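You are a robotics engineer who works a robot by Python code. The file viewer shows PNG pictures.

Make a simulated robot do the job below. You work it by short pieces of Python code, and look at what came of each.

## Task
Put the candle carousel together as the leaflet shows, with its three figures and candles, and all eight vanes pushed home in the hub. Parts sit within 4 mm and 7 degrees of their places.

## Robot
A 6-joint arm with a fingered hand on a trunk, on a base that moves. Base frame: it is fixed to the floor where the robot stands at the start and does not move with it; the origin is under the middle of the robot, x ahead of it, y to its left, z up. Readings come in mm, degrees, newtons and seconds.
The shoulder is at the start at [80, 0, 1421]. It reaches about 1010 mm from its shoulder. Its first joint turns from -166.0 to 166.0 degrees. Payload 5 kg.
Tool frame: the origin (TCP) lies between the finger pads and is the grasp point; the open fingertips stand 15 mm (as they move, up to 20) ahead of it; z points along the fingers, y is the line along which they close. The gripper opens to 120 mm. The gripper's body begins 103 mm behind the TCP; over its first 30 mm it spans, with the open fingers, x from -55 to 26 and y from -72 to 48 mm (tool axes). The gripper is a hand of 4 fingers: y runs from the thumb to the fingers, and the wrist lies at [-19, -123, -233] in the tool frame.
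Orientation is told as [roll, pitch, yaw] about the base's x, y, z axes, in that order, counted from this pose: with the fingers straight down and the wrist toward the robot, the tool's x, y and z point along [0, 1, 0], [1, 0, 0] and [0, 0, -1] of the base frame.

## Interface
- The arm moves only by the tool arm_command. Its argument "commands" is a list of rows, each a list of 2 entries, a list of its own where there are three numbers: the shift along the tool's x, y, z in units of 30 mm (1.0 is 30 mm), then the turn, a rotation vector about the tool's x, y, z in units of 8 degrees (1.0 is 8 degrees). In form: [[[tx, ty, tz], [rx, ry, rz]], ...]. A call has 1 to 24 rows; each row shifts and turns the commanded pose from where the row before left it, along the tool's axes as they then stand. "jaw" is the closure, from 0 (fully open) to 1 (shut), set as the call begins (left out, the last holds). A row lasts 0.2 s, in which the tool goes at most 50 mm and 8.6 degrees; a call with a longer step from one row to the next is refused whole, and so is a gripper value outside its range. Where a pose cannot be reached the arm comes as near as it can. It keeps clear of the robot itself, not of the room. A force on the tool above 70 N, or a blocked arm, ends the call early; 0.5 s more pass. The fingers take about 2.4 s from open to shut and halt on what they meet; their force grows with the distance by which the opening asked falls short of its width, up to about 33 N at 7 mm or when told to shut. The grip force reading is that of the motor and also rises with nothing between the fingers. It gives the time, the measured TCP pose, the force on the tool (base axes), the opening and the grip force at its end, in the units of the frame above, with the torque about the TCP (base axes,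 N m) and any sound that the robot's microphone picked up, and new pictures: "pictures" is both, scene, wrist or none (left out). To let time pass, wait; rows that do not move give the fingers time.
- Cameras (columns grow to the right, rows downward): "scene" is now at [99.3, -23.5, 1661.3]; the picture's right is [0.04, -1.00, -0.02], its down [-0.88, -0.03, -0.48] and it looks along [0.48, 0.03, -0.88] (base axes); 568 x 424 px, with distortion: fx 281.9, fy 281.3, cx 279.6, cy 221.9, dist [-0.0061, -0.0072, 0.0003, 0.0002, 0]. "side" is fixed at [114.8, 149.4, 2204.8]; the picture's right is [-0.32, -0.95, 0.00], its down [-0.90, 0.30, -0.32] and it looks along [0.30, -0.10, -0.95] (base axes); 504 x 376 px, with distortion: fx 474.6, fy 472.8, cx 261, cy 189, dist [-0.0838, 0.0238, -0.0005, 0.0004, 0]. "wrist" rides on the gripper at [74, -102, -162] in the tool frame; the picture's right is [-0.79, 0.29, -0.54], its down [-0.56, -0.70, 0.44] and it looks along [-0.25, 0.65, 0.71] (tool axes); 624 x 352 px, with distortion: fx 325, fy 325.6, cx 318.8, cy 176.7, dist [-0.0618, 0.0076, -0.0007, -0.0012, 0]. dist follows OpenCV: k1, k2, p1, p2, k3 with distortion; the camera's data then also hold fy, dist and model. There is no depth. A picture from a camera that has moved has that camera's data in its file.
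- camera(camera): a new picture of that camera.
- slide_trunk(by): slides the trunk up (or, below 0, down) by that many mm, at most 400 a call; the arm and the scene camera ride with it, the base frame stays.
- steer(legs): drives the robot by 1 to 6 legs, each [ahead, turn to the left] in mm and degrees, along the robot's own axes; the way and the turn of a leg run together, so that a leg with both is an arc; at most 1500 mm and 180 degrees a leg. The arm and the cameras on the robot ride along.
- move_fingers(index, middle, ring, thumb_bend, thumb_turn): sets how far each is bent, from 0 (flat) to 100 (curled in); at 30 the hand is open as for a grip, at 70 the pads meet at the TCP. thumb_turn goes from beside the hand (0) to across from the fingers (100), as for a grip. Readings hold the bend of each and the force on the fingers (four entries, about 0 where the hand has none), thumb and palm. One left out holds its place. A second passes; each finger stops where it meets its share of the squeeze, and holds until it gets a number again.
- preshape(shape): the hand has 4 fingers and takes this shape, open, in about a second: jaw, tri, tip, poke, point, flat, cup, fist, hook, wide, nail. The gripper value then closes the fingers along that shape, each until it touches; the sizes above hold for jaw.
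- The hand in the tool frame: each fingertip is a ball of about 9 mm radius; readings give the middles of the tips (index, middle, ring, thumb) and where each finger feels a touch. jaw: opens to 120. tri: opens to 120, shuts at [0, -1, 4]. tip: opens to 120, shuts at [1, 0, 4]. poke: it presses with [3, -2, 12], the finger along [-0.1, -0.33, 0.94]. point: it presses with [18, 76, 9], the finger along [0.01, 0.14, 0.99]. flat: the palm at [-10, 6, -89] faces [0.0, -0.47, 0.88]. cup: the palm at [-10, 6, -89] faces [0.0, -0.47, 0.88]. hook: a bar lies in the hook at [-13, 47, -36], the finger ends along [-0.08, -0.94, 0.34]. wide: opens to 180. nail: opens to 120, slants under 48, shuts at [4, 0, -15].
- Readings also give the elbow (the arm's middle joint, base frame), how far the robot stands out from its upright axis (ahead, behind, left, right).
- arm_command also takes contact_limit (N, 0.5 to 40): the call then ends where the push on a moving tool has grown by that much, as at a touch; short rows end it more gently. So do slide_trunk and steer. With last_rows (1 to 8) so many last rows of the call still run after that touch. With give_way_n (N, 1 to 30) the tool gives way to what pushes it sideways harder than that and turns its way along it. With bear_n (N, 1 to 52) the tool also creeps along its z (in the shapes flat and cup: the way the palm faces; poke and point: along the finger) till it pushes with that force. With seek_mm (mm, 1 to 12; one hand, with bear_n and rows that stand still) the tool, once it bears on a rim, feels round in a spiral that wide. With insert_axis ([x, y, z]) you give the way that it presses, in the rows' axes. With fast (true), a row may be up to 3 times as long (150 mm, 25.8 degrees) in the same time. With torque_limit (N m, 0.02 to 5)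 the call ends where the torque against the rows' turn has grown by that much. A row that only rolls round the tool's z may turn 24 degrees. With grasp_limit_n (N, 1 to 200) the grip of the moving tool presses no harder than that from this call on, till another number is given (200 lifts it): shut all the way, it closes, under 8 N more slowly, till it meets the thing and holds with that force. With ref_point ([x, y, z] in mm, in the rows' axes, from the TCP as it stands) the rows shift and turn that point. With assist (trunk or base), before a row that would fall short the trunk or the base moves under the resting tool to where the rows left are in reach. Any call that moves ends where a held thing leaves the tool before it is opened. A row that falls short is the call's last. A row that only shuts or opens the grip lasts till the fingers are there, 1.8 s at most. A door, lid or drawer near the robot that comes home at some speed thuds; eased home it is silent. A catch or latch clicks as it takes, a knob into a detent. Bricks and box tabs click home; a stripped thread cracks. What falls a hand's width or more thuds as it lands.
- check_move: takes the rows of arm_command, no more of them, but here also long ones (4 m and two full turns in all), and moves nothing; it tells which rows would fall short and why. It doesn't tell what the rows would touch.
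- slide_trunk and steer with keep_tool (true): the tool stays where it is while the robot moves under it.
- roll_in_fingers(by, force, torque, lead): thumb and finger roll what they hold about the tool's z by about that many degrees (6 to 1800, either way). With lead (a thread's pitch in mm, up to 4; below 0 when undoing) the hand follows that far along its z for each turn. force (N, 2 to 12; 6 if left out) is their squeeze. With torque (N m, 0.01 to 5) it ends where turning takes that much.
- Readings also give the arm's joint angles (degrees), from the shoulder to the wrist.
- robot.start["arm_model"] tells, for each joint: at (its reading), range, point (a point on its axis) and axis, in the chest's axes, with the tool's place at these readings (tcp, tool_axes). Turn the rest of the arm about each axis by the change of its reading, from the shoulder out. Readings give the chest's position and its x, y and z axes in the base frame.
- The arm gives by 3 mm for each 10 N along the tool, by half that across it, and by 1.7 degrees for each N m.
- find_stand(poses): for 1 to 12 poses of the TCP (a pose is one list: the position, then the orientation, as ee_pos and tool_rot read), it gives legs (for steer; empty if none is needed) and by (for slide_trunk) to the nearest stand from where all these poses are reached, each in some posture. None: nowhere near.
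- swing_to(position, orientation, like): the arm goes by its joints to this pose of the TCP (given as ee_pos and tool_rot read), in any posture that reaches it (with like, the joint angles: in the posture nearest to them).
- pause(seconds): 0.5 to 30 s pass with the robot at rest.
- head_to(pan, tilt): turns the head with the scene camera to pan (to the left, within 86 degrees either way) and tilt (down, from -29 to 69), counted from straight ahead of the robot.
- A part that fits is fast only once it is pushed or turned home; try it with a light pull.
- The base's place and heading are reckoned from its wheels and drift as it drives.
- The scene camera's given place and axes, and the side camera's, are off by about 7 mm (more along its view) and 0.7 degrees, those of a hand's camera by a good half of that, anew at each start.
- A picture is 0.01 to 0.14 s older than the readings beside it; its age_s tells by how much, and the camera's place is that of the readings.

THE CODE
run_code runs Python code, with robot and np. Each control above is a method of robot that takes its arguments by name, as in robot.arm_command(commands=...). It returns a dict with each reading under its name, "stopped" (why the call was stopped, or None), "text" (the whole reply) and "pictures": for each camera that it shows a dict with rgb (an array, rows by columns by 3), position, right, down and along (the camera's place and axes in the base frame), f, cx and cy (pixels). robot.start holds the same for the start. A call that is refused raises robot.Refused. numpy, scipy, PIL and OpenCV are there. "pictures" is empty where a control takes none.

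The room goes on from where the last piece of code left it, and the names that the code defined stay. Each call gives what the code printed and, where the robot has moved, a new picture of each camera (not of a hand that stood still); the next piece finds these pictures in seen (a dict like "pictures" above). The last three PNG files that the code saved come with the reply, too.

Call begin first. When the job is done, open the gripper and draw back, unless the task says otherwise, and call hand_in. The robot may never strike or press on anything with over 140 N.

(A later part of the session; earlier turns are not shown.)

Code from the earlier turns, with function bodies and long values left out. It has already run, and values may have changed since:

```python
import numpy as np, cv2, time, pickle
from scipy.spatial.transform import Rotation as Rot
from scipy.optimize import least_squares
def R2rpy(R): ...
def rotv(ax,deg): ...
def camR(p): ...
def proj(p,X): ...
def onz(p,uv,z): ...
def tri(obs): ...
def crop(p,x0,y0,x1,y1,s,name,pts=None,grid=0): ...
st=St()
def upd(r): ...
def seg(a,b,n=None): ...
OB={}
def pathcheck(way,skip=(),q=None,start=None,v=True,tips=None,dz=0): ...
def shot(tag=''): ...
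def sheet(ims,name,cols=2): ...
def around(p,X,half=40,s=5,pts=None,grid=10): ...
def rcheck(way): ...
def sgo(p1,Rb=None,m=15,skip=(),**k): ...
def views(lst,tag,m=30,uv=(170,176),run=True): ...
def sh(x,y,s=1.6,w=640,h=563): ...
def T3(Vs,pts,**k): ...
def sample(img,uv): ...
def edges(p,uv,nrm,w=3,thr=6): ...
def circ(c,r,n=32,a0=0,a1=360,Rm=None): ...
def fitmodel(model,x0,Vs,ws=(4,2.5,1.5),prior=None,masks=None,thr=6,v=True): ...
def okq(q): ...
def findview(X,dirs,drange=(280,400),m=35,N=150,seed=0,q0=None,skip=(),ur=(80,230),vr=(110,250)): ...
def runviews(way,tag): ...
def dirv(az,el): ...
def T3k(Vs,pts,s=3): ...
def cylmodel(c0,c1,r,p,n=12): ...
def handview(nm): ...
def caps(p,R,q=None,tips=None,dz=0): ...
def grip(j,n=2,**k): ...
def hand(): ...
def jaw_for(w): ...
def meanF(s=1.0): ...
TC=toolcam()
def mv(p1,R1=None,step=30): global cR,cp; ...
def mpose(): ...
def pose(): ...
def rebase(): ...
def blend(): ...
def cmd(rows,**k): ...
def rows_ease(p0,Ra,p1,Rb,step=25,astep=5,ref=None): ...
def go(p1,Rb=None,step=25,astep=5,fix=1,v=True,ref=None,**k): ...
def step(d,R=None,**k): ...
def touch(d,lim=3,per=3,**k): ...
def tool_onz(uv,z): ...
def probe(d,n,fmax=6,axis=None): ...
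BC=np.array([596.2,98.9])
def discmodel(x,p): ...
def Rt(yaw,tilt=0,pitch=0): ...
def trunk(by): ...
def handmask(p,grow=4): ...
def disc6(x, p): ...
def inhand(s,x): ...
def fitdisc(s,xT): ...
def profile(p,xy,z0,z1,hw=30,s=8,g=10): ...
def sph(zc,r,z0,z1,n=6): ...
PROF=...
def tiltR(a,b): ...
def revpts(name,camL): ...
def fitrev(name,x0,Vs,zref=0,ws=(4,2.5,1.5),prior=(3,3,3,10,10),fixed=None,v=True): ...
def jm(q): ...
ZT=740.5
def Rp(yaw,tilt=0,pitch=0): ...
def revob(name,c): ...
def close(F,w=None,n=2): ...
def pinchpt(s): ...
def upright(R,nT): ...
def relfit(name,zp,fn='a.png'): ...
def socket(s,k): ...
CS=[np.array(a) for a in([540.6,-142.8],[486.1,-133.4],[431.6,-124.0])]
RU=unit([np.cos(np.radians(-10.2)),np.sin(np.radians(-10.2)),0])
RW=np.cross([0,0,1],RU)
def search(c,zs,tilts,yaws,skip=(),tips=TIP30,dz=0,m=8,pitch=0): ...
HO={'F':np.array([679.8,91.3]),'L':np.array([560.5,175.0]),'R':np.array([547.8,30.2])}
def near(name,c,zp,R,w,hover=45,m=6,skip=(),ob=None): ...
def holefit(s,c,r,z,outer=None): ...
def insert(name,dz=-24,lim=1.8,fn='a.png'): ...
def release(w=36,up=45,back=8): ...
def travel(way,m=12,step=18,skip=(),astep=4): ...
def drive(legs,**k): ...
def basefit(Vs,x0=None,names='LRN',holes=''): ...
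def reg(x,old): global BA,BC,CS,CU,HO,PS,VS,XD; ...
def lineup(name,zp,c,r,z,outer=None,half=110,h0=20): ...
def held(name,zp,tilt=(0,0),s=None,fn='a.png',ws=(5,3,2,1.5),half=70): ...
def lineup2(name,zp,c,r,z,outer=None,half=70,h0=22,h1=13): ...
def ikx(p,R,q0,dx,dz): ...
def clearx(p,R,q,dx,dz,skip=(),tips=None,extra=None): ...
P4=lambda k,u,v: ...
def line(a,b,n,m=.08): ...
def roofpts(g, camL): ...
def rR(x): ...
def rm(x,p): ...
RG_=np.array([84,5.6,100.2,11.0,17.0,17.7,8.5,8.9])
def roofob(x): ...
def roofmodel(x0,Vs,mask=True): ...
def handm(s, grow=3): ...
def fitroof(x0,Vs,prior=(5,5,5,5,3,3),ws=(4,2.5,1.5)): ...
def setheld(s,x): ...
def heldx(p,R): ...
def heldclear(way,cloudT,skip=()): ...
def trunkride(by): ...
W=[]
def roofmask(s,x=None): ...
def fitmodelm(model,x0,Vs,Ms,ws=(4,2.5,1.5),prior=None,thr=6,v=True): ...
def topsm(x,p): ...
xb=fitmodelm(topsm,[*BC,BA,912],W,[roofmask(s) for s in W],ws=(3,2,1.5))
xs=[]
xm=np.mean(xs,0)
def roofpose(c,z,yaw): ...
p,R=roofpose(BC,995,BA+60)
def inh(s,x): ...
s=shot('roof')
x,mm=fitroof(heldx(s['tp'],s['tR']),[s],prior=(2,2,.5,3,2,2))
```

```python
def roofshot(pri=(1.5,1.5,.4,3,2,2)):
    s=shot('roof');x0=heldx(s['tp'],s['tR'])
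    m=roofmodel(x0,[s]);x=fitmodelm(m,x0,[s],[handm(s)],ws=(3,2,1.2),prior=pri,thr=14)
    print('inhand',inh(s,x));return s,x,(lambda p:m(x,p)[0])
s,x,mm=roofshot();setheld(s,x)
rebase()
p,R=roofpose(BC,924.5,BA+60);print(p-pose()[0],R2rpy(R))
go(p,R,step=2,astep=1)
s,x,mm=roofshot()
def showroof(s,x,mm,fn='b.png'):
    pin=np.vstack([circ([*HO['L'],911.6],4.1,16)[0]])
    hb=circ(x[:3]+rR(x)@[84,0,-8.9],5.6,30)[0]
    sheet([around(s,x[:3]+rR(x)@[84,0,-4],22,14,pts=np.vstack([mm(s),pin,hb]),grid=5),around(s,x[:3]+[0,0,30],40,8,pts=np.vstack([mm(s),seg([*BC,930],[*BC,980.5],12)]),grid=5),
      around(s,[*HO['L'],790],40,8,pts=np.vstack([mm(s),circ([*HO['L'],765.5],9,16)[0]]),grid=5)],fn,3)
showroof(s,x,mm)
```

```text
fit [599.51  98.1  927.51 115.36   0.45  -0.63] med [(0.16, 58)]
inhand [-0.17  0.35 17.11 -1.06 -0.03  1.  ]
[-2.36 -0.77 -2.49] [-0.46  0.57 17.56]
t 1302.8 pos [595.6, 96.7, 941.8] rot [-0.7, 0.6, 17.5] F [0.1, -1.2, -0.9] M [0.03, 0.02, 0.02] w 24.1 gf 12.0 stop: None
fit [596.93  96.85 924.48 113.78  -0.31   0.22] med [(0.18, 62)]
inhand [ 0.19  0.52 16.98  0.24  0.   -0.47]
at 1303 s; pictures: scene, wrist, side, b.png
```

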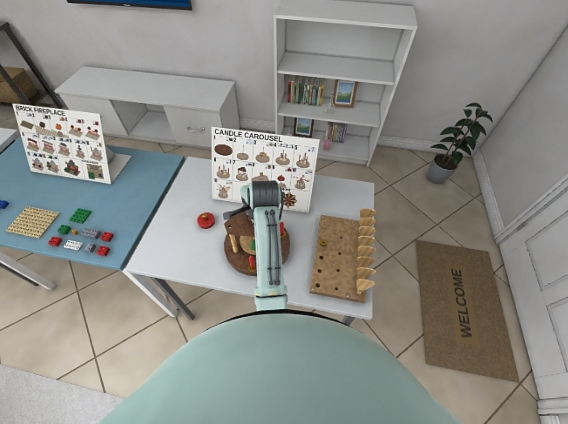

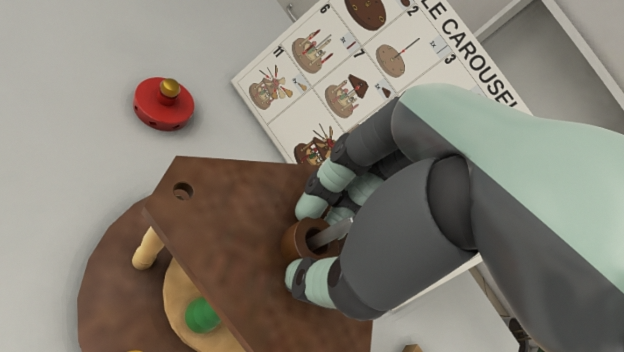

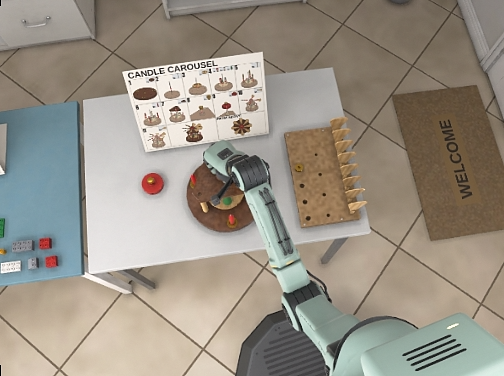

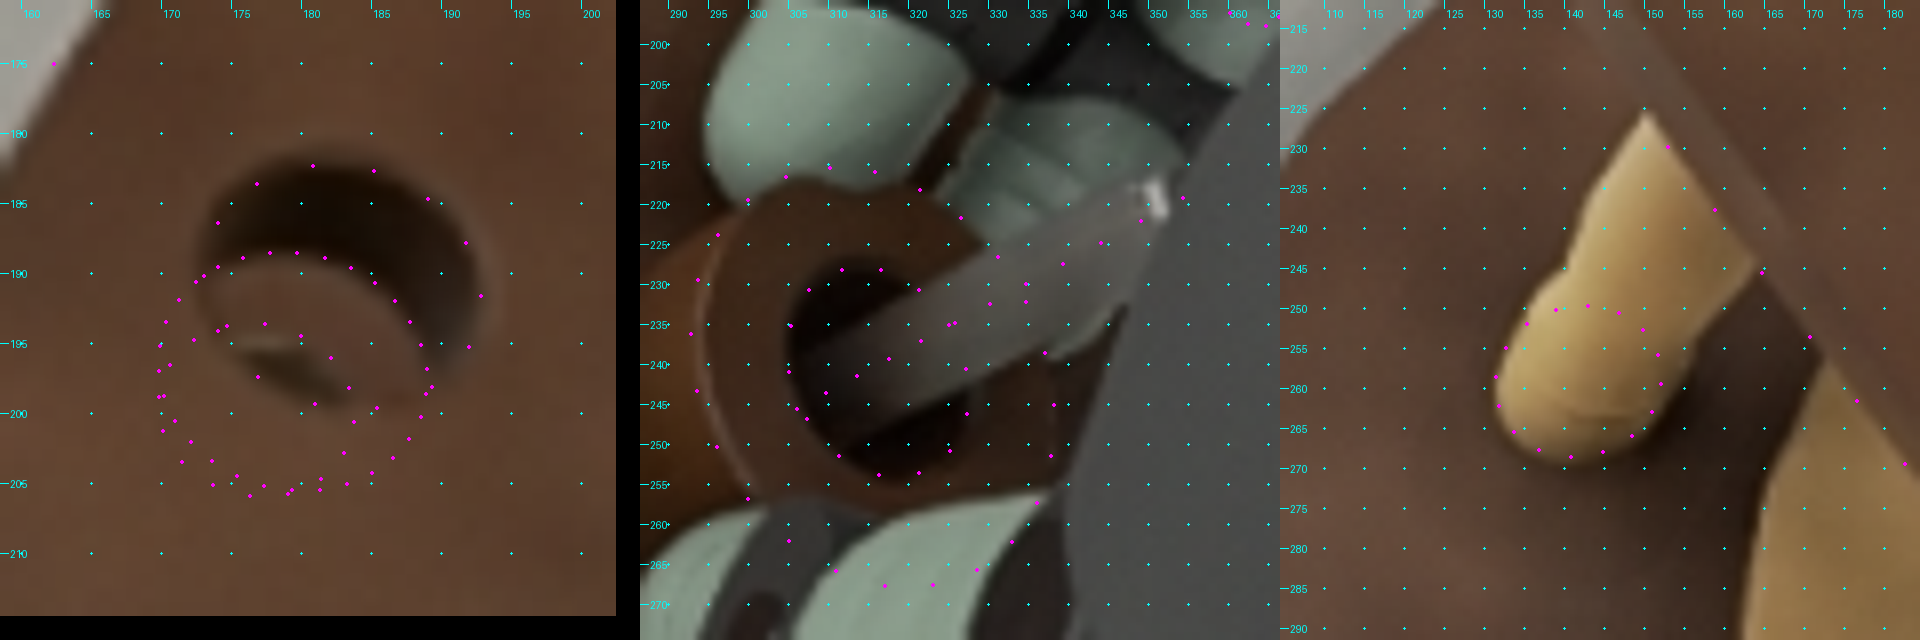

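```python
p,R=pose();go(p+[.2,.3,0],rotv([0,0,1],.4)@R)
stp=touch([0,0,-23],lim=2.5,per=1);hand()
s,x,mm=roofshot();showroof(s,x,mm)
```

```text
t 1304.6 pos [597.5, 96.3, 942.4] rot [-0.6, 0.7, 17.9] F [0.0, -0.4, -1.0] M [0.01, 0.0, 0.01] w 24.1 gf 12.2 stop: None
   >> stopped in row 21: the force on the tool changed by as much as was asked; the commanded pose now lies on the row's line, as far along as the tool got
t 1309.2 pos [596.7, 96.5, 924.3] rot [-0.7, 0.6, 17.9] F [0.5, -0.2, -0.5] M [0.02, -0.05, -0.01] w 23.4 gf 12.0 stop: stopped in row 21: the force on the tool changed by as much as was asked; the commanded pose now lies on the row's line, as far along as the tool got
   moved [ -0.11  -0.98 -17.54] meanF [-0.32  0.2  -0.32]
  w 23.4 gf 12.3 ff [4.2, 7.2, 0.0, 0.0, 10.4, 0.0] tips [[10.7, 20.0, 4.7], [-11.6, 20.8, 4.9], [-32.8, -5.0, -78.6], [0.4, -23.2, 2.6]] [[7.9, 13.9, 5.3], [-10.2, 15.1, 5.2], None, [-2.0, -15.7, 3.6]]
fit [598.08  95.59 907.18 114.65  -0.29  -0.28] med [(0.15, 58)]
inhand [-0.24  0.73 17.04 -0.13  0.23  0.04]
at 1310 s; pictures: scene, wrist, side, b.png
```

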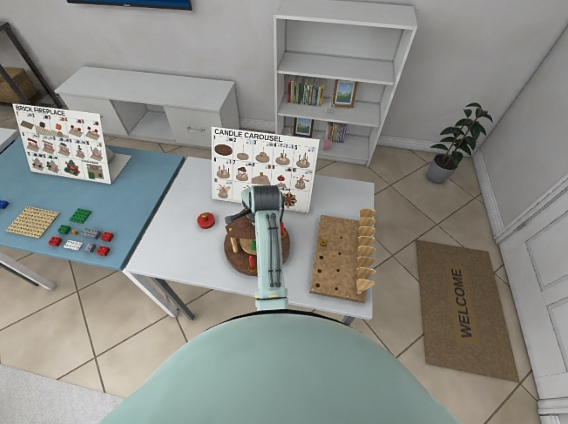

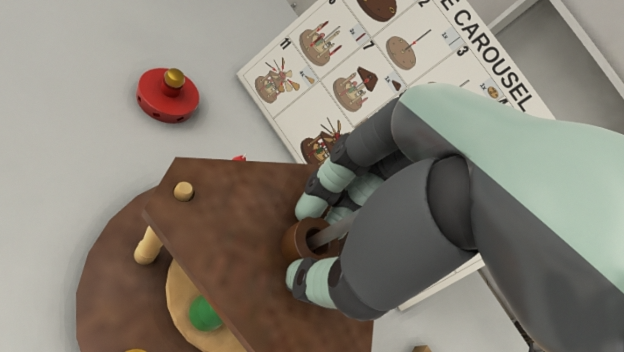

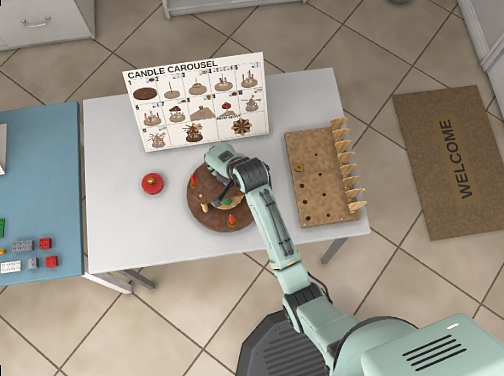

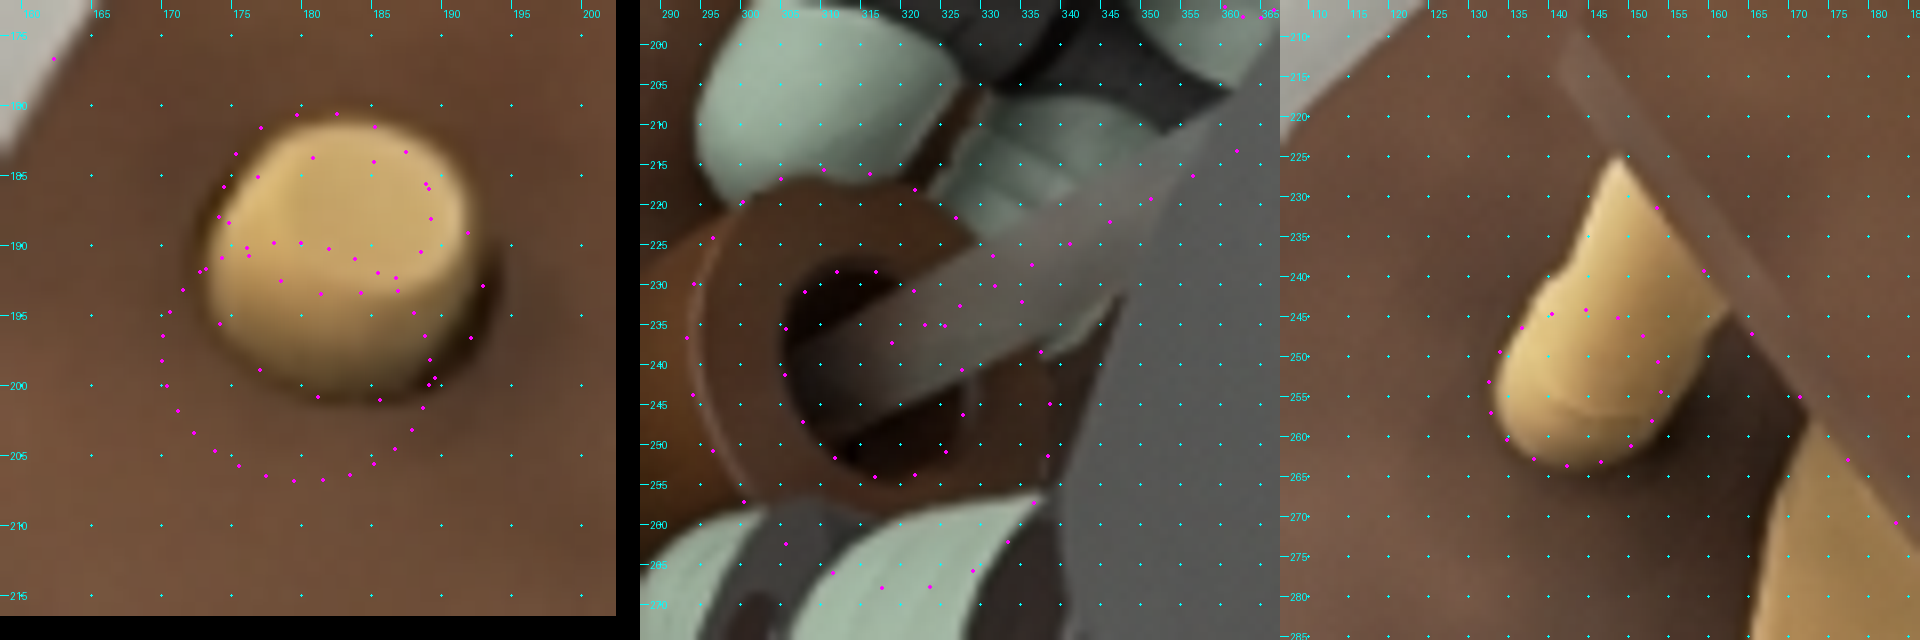

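```python
step([-.5,1.2,0])
stp=touch([0,0,-8],lim=5,per=.7);hand()
s,x,mm=roofshot();showroof(s,x,mm)
```

```text
t 1311.3 pos [595.8, 97.8, 924.9] rot [-0.7, 0.6, 17.9] F [0.0, 0.8, -1.7] M [-0.01, 0.03, -0.04] w 24.4 gf 12.4 stop: None
   >> stopped in row 7: the force on the tool changed by as much as was asked; the commanded pose now lies on the row's line, as far along as the tool got
t 1313.2 pos [595.2, 98.6, 923.1] rot [-0.7, 0.6, 17.9] F [0.3, -0.7, 1.2] M [0.04, -0.04, -0.02] w 25.2 gf 11.8 stop: stopped in row 7: the force on the tool changed by as much as was asked; the commanded pose now lies on the row's line, as far along as the tool got
   moved [-1.1   0.35 -1.5 ] meanF [ 0.06 -0.39 -0.27]
  w 25.2 gf 12.2 ff [5.1, 7.5, 0.0, 0.0, 11.1, 0.0] tips [[11.1, 20.4, 3.9], [-11.6, 20.8, 4.9], [-32.8, -5.0, -78.6], [0.4, -22.6, 3.1]] [[8.4, 13.1, 4.3], [-9.0, 14.7, 5.2], None, [-1.8, -16.7, 2.9]]
fit [595.61  97.66 906.6  114.2   -0.24  -0.26] med [(0.19, 57)]
inhand [ 0.    0.42 16.55 -0.2   0.14 -0.46]
at 1314 s; pictures: scene, wrist, side, b.png
```

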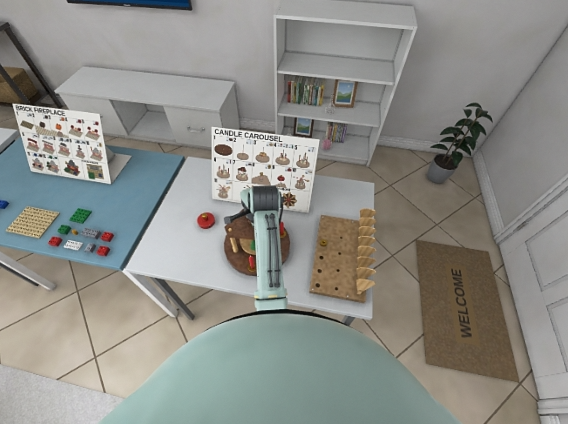

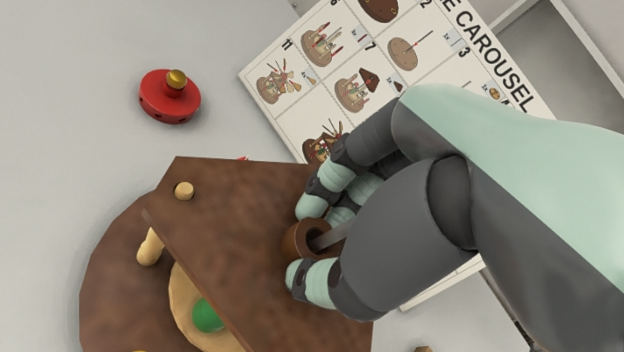

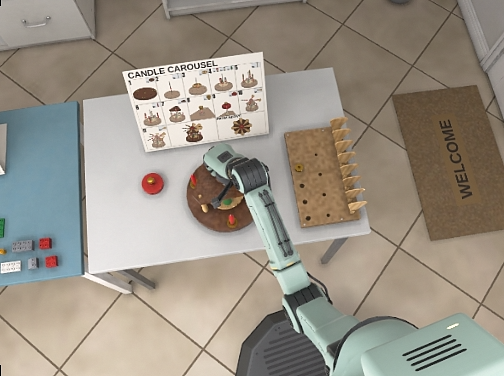

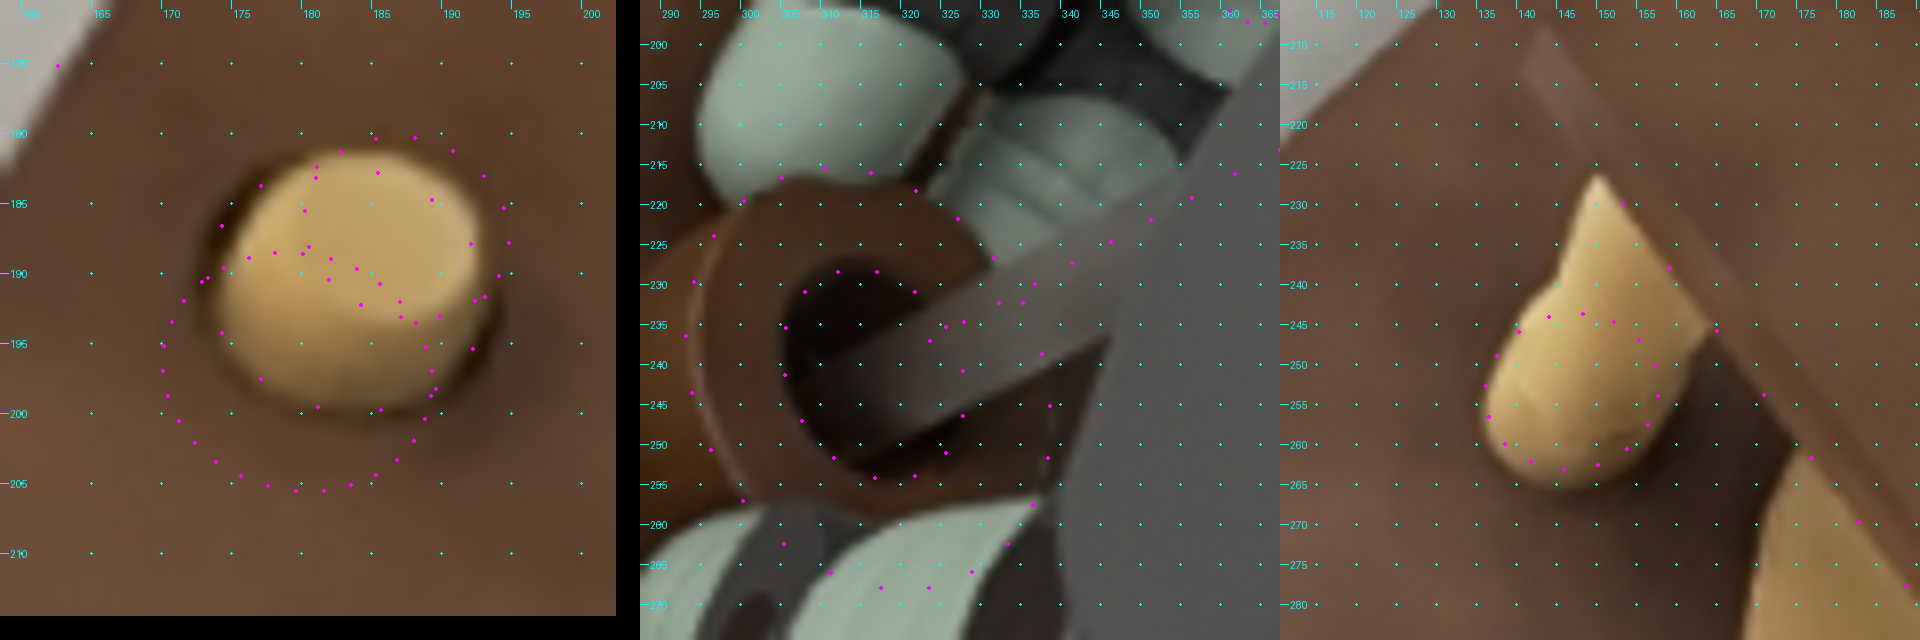

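```python
step([.6,0,0.2],v=False)
grip(jaw_for(50),n=3)
p,R=pose();go(p+[0,0,95],step=8,fix=0)
XR=np.array([*BC,906.3,BA+60,0,0]);OB['roof']=roofob(XR)
s=shot('roofon');x,mm=fitroof(XR,[s],prior=(3,3,1,3,2,2))
crop(s,0,60,420,352,3,'a.png',pts=proj(s,mm(s)))
```

```text
w 49.0 gf 0.0 ff [0.0, 0.1, 0.0, 0.0, 0.1, 0.0] tips [[12.3, 32.6, 5.2], [-11.1, 34.4, 4.9], [-32.7, -8.0, -64.6], [0.8, -34.8, 3.8]] 
t 1321.6 pos [595.8, 97.7, 1018.1] rot [-0.6, 0.6, 17.9] F [-0.2, -0.4, 0.3] M [0.02, 0.0, -0.01] w 49.0 gf 0.0 stop: None
fit [596.75  97.3  905.48 114.44   0.03  -0.19] med [0.2]
at 1322 s; pictures: scene, wrist, side, a.png
```

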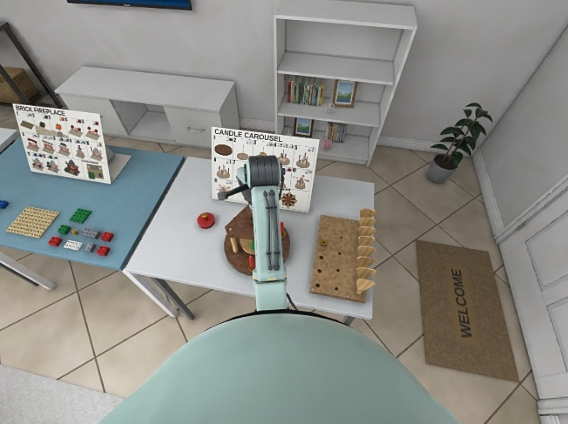

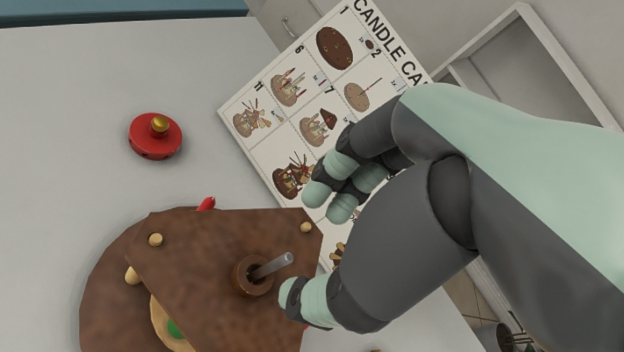

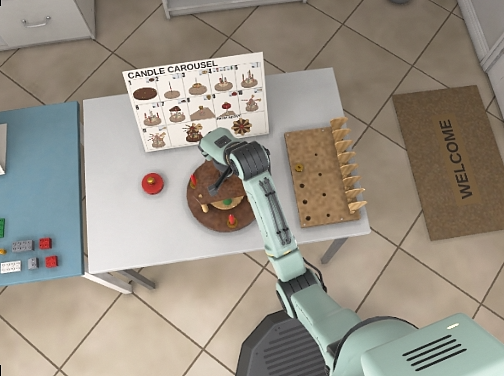

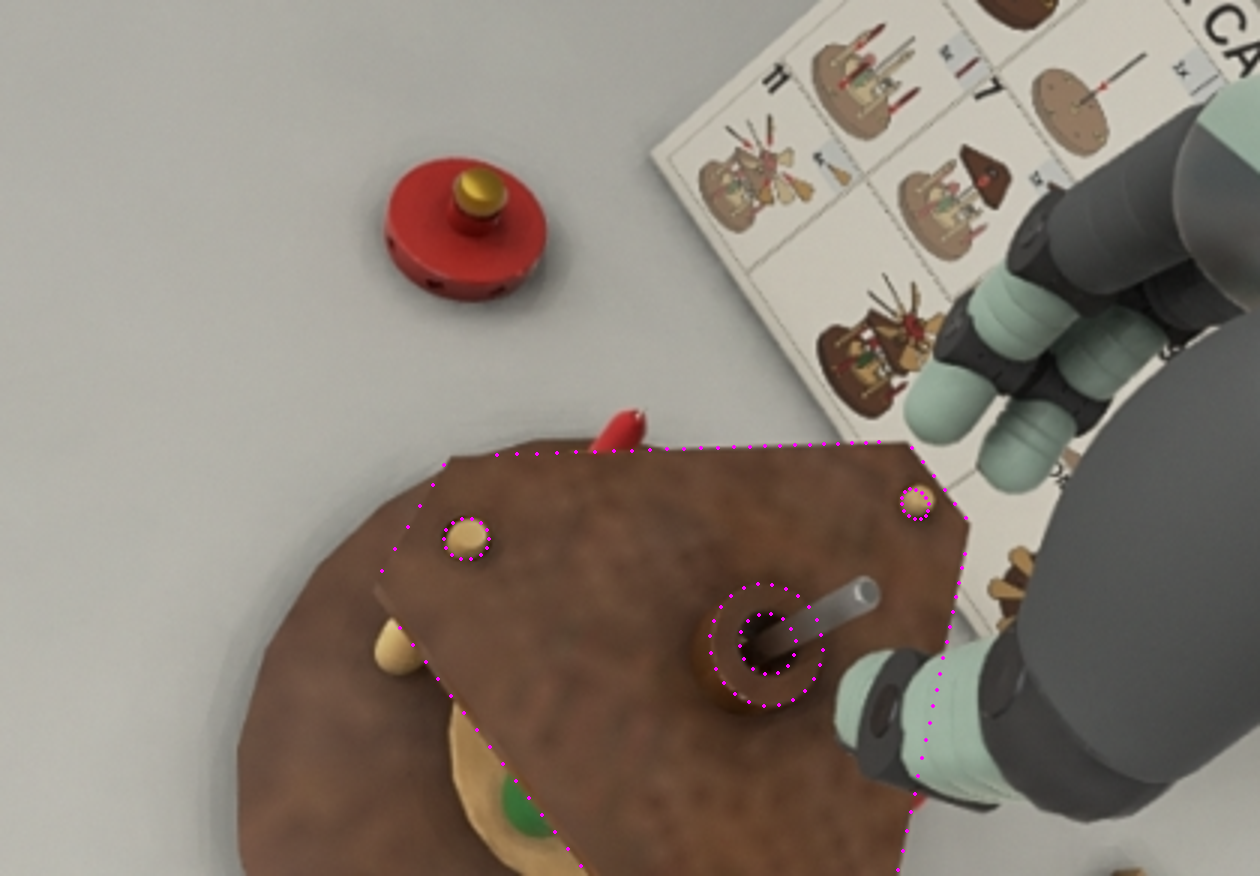

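```python
XR=np.array([*BC,905.6,BA+60,0,0]);OB['roof']=roofob(XR)
BU=np.array([600.3,-153.8,768])
OB['rack']=np.array([np.r_[CS[2][:2],761]+RU*u+RW*w for u in np.arange(-40,330,12) for w in np.arange(-190,191,12)]) if False else None
OB.pop('rack')
print(RU,RW,ZT)
travel([([590,-20,1020],Rt(18,0)),([570,-140,980],Rt(15,-10))],m=20)
grip(jaw_for(36))
way=findview(BU,[dirv(-20,65),dirv(-60,35),dirv(15,38),dirv(60,55)],drange=(215,270),m=28,N=300,ur=(120,240),vr=(140,250))
```

```text
[ 0.98 -0.18  0.  ] [ 0.18  0.98 -0.  ] 740.5
[ 590.  -20. 1020.] [ 0.  0. 18.] clear (29.6, 'f0', 'rod') ikerr 0.0 jump 4 [  8.82  19.71   0.   110.    16.18 -95.15 -20.94]
[ 570. -140.  980.] [-10.   0.  15.] clear (103.2, 'f0', 'roof') ikerr 0.0 jump 3 [ 19.03  15.19   0.   109.09  13.28 -87.66 -34.09]
t 1328.4 pos [571.3, -139.9, 979.0] rot [-10.0, 0.1, 15.2] F [0.2, 0.1, 0.9] M [0.01, 0.02, 0.03] w 49.0 gf 0.0 stop: None
  w 36.8 gf 0.0 ff [0.0, 0.0, 0.0, 0.0, 0.0, 0.0] tips [[12.0, 27.0, 5.1], [-11.6, 27.4, 3.9], [-32.7, -8.0, -64.6], [0.4, -28.5, 3.3]] 
view [ 0.4  -0.14 -0.91] [ 640.31 -222.16  847.86] [-22.09   0.76  14.25] (37.7, 'th', 'vane5') [ 20.    19.91   0.    77.77   6.46 -55.99 -43.96]
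none for [ 0.41 -0.71 -0.57] 0
view [ 0.76  0.2  -0.62] [ 594.39 -174.54  858.74] [-40.14  -4.23  65.82] (31.2, 'cam', 'vane0') [  31.01   11.44    0.     84.23   49.85  -67.96 -117.91]
view [ 0.29  0.5  -0.82] [ 628.52 -108.74  847.37] [-33.64   3.78 117.11] (28.0, 'cam', 'vane0') [  24.09   37.18    0.     46.86   44.17  -94.78 -155.02]
at 1330 s; pictures: scene, wrist, side
```

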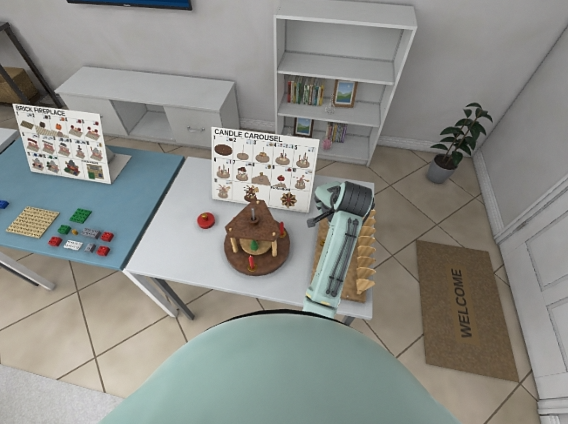

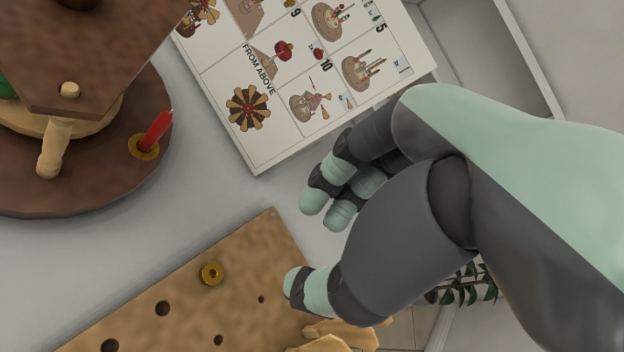

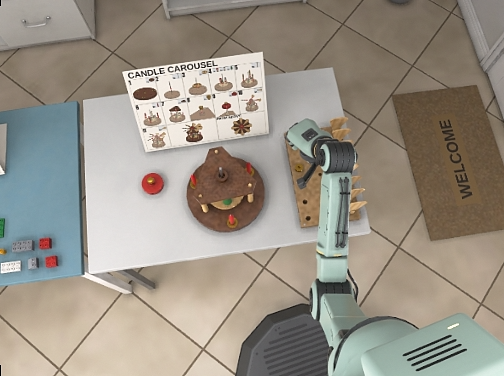

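```python
def viewinfo(p,R,X):
    p=np.array(p,float);v=R.T@(np.array(X)-p);c=p+R@TC['position'];d=np.array(X)-c
    return 'px',np.round(proj(TC,v)),'dist %.0f el %.0f az %.0f'%(np.linalg.norm(d),np.degrees(np.arcsin(-d[2]/np.linalg.norm(d))),np.degrees(np.arctan2(d[1],d[0])))
way=[([625,-195,840],Rt(10,-15)),([620,-165,815],Rt(10,-38,0)),([630,-165,812],Rt(25,-30,-20))]
for p,R in way: print(viewinfo(p,R,BU))
o=pathcheck(way)
```

```text
('px', array([190., 243.]), 'dist 239 el 62 az -28')
('px', array([233., 246.]), 'dist 214 el 38 az -49')
('px', array([231., 271.]), 'dist 198 el 33 az -23')
[ 625. -195.  840.] [-15.   0.  10.] clear (51.8, 'f2', 'vane5') ikerr 0.0 jump 6 [ 19.47  17.99   0.    80.18   8.34 -58.91 -36.82]
[ 620. -165.  815.] [-38.   0.  10.] clear (40.7, 'cam', 'roof') ikerr 0.0 jump 13 [  6.66  11.3    0.    79.6  -24.67 -44.23 -19.86]
[ 630. -165.  812.] [-30. -20.  25.] clear (49.4, 'th', 'table') ikerr 0.0 jump 22 [ 20.39   7.09   0.    77.91  39.81 -27.94 -76.77]
at 1330 s; pictures: none, as the robot has not moved
```

```python
BV=[shot('bush')]
for p,R in way[:2]:
    sgo(p,R,m=30,fix=0,v=False,step=18,astep=4);BV.append(shot('bush'))
sheet([around(s,BU,30,11,grid=5) for s in BV],'a.png',3)
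```

```text
at 1337 s; pictures: scene, wrist, side, a.png
```

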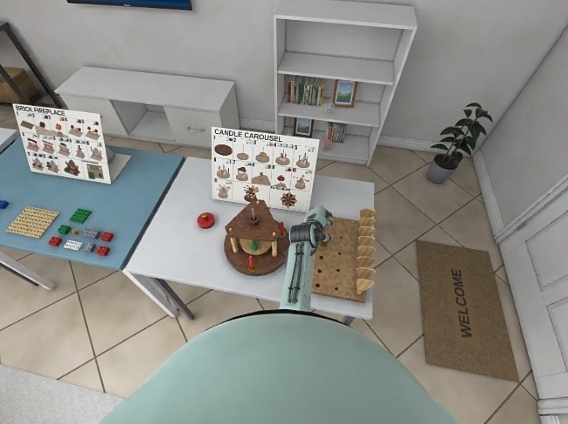

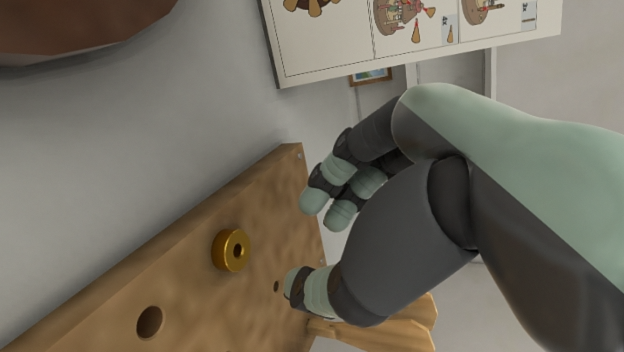

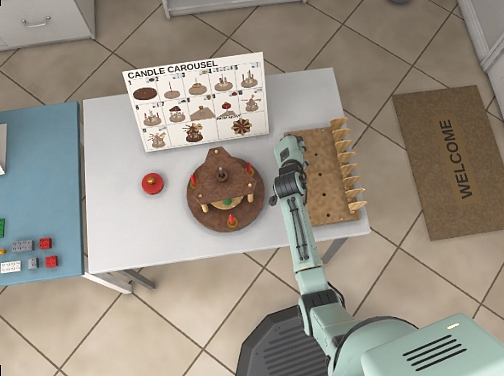

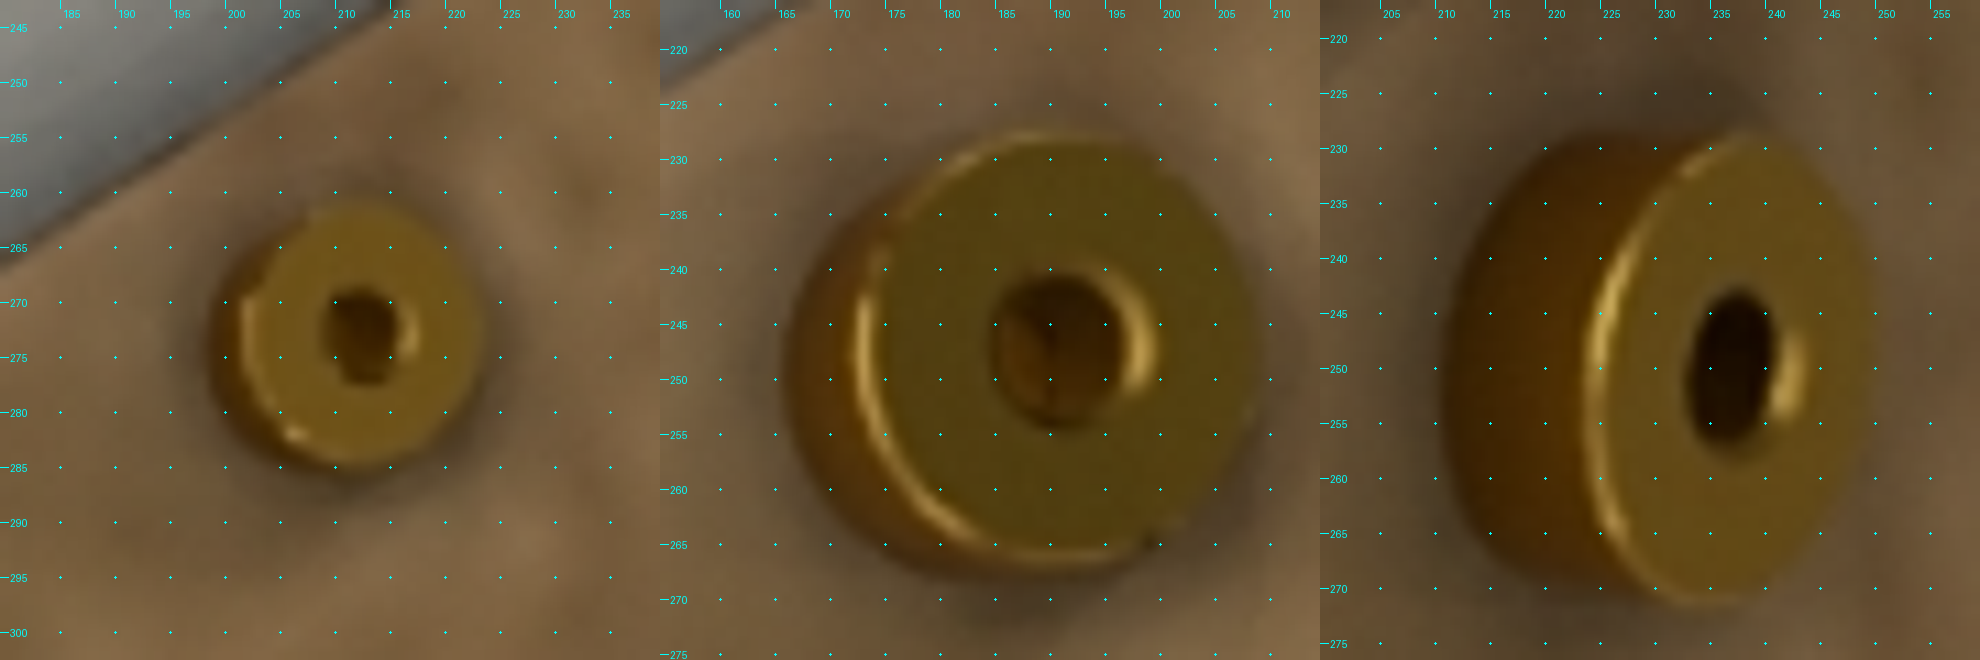

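```python
def bm(x,p):
    az=np.degrees(np.arctan2(*(p['position']-x[:3])[1::-1]))
    M=[circ(x[:3],x[3],36),circ(x[:3]-[0,0,x[4]],x[3],16,az-70,az+70),circ(x[:3],x[5],10,az-70,az+70)]
    return np.vstack([a[0] for a in M]),np.vstack([a[1] for a in M])
c0=tri([(BV[0],(212.5,273)),(BV[1],(191,247.3)),(BV[2],(237,250))]);print(c0)
xbu=fitmodel(bm,[*c0[0],13,11,4.5],BV,ws=(2.5,1.5,1.2),thr=4)
sheet([around(s,BU,30,11,grid=5,pts=bm(xbu,s)[0]) for s in BV],'a.png',3)
# rack top from candle holes
s=BV[2]
for z in (760,761,762): print(z,onz(s,(149.5,322.5),z),CS[0])
```

```text
(array([ 600.34, -154.71,  772.84]), array([0.81, 0.64, 0.37]))
fit [ 600.8  -155.49  772.39   13.07    9.93    4.78] med [0.49, 0.23, 0.21]
760 [ 541.03 -146.07  760.  ] [ 539.64 -143.72]
761 [ 540.66 -145.21  761.  ] [ 539.64 -143.72]
762 [ 540.28 -144.35  762.  ] [ 539.64 -143.72]
at 1337 s; pictures: a.png
```

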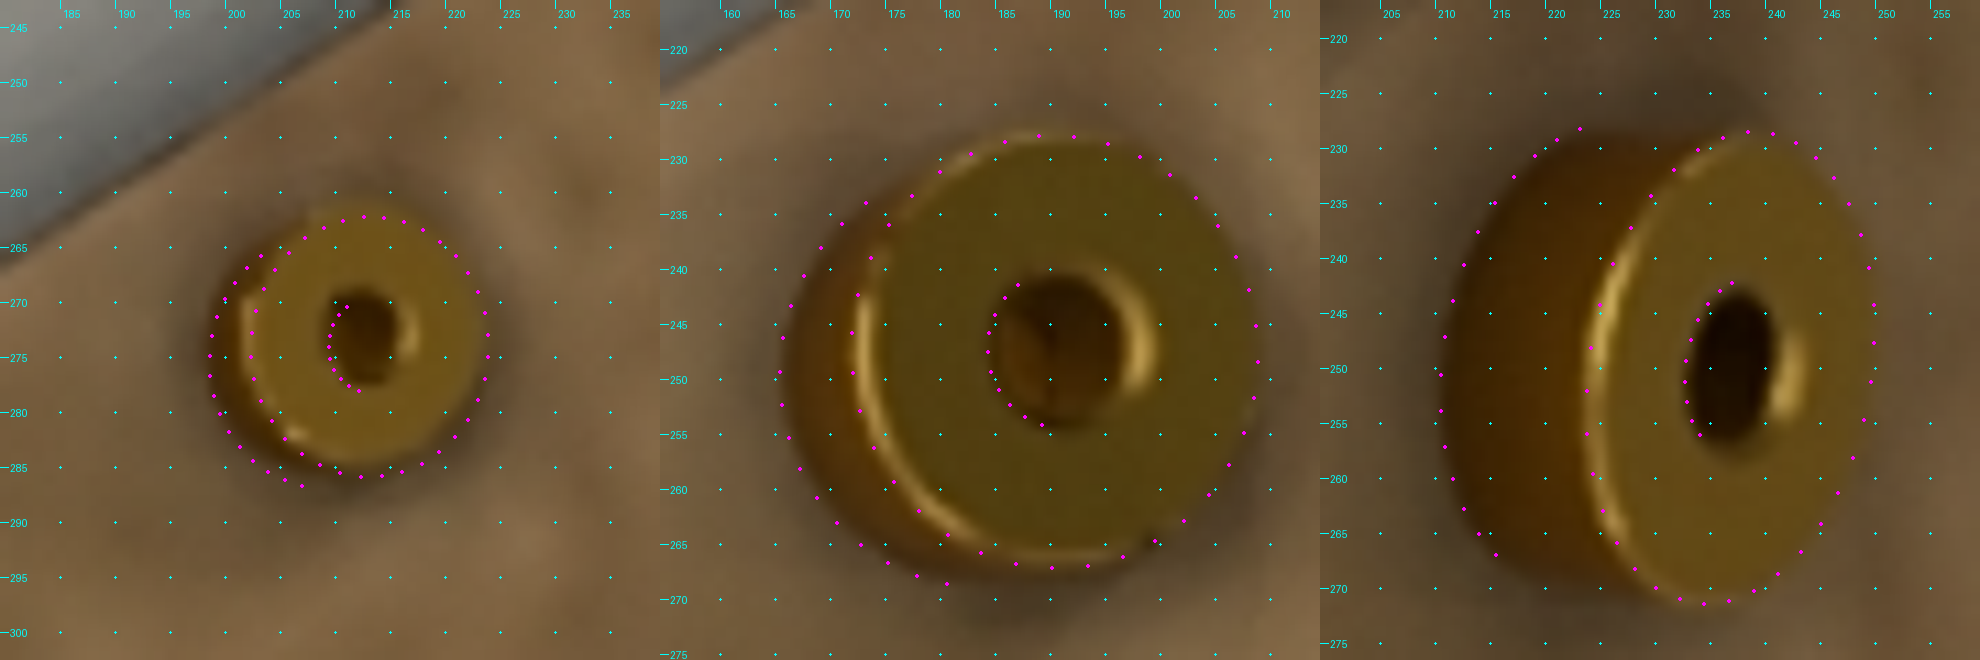

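```python
BU=np.array([600.7,-155.2,772.4])
Rg=Rt(18,0)
grip(jaw_for(42))
travel([([600,-160,840],Rt(15,-10)),(BU+[0,0,40]-Rg@[0,.9,0],Rg)],m=15,skip=('table',))
def bhead(x,p):
    az=np.degrees(np.arctan2(*(p['position']-x[:3])[1::-1]));Rm=tiltR(*x[3:5])
    M=[circ(x[:3],13.05,36,Rm=Rm),circ(x[:3]-Rm[:,2]*9.93,13.05,16,az-70,az+70,Rm=Rm),circ(x[:3],4.78,10,az-70,az+70,Rm=Rm)]
    return np.vstack([a[0] for a in M]),np.vstack([a[1] for a in M])
s=shot('bush');x=fitmodelm(bhead,[*BU,0,0],[s],[handm(s)],ws=(3,2,1.3),prior=(3,3,.2,.1,.1),thr=4)
BU[:2]=(BU[:2]+x[:2])/2
go(BU+[0,0,14]-Rg@[0,.9,0],Rg,step=6)
touch([0,0,-14],lim=2,per=1);hand()
s2=shot('bush');x2=fitmodelm(bhead,[*BU,0,0],[s2],[handm(s2)],ws=(3,2,1.3),prior=(3,3,.2,.1,.1),thr=4)
print(s2['tR'].T@(x2[:3]-s2['tp']))
sheet([around(s,BU,55,7,pts=bhead(x,s)[0]),around(s2,BU,55,7,pts=bhead(x2,s2)[0])],'a.png')
```

```text
w 41.7 gf 0.1 ff [0.0, 0.0, 0.1, 0.1, 0.0, 0.0] tips [[11.9, 29.9, 5.6], [-11.0, 29.4, 4.1], [-32.7, -8.0, -64.6], [-0.2, -30.7, 2.6]] 
[ 600. -160.  840.] [-10.   0.  15.] clear (55.1, 'cam', 'roof') ikerr 0.0 jump 12 [ 19.86  14.87   0.    85.12  15.31 -64.29 -41.  ]
[ 599.84 -155.48  812.4 ] [ 0.  0. 18.] clear (68.0, 'palm', 'vane4') ikerr 0.0 jump 6 [ 23.62  19.08   0.    74.42  26.4  -66.18 -47.12]
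t 1344.2 pos [601.3, -156.0, 811.3] rot [0.1, -0.2, 17.9] F [0.2, 0.2, 0.0] M [0.0, 0.03, -0.01] w 41.7 gf 0.1 stop: None
fit [ 601.09 -155.74  772.22    0.01   -0.03] med [(0.2, 51)]
t 1348.4 pos [601.2, -155.4, 785.8] rot [0.1, -0.2, 17.9] F [-0.3, -0.2, 0.0] M [0.0, 0.0, -0.02] w 41.7 gf 0.0 stop: None
   >> stopped in row 12: the force on the tool changed by as much as was asked; the commanded pose now lies on the row's line, as far along as the tool got
t 1351.3 pos [600.5, -157.0, 776.7] rot [0.1, -0.1, 17.9] F [-0.3, -0.2, 0.8] M [0.0, 0.05, 0.01] w 41.9 gf 0.1 stop: stopped in row 12: the force on the tool changed by as much as was asked; the commanded pose now lies on the row's line, as far along as the tool got
   moved [ 0.17 -0.97 -8.2 ] meanF [0.05 0.51 1.14]
  w 40.4 gf 0.1 ff [0.1, 0.1, 0.1, 0.0, 2.0, 0.0] tips [[11.9, 29.9, 5.6], [-11.0, 29.4, 4.1], [-32.7, -8.0, -64.6], [0.3, -31.4, 3.4]] [None, None, None, [4.9, -36.3, 15.1]]
fit [ 600.79 -155.95  772.1     0.03   -0.  ] med [(0.21, 56)]
[ 1.04 -1.05  5.35]
at 1352 s; pictures: scene, wrist, side, a.png
```

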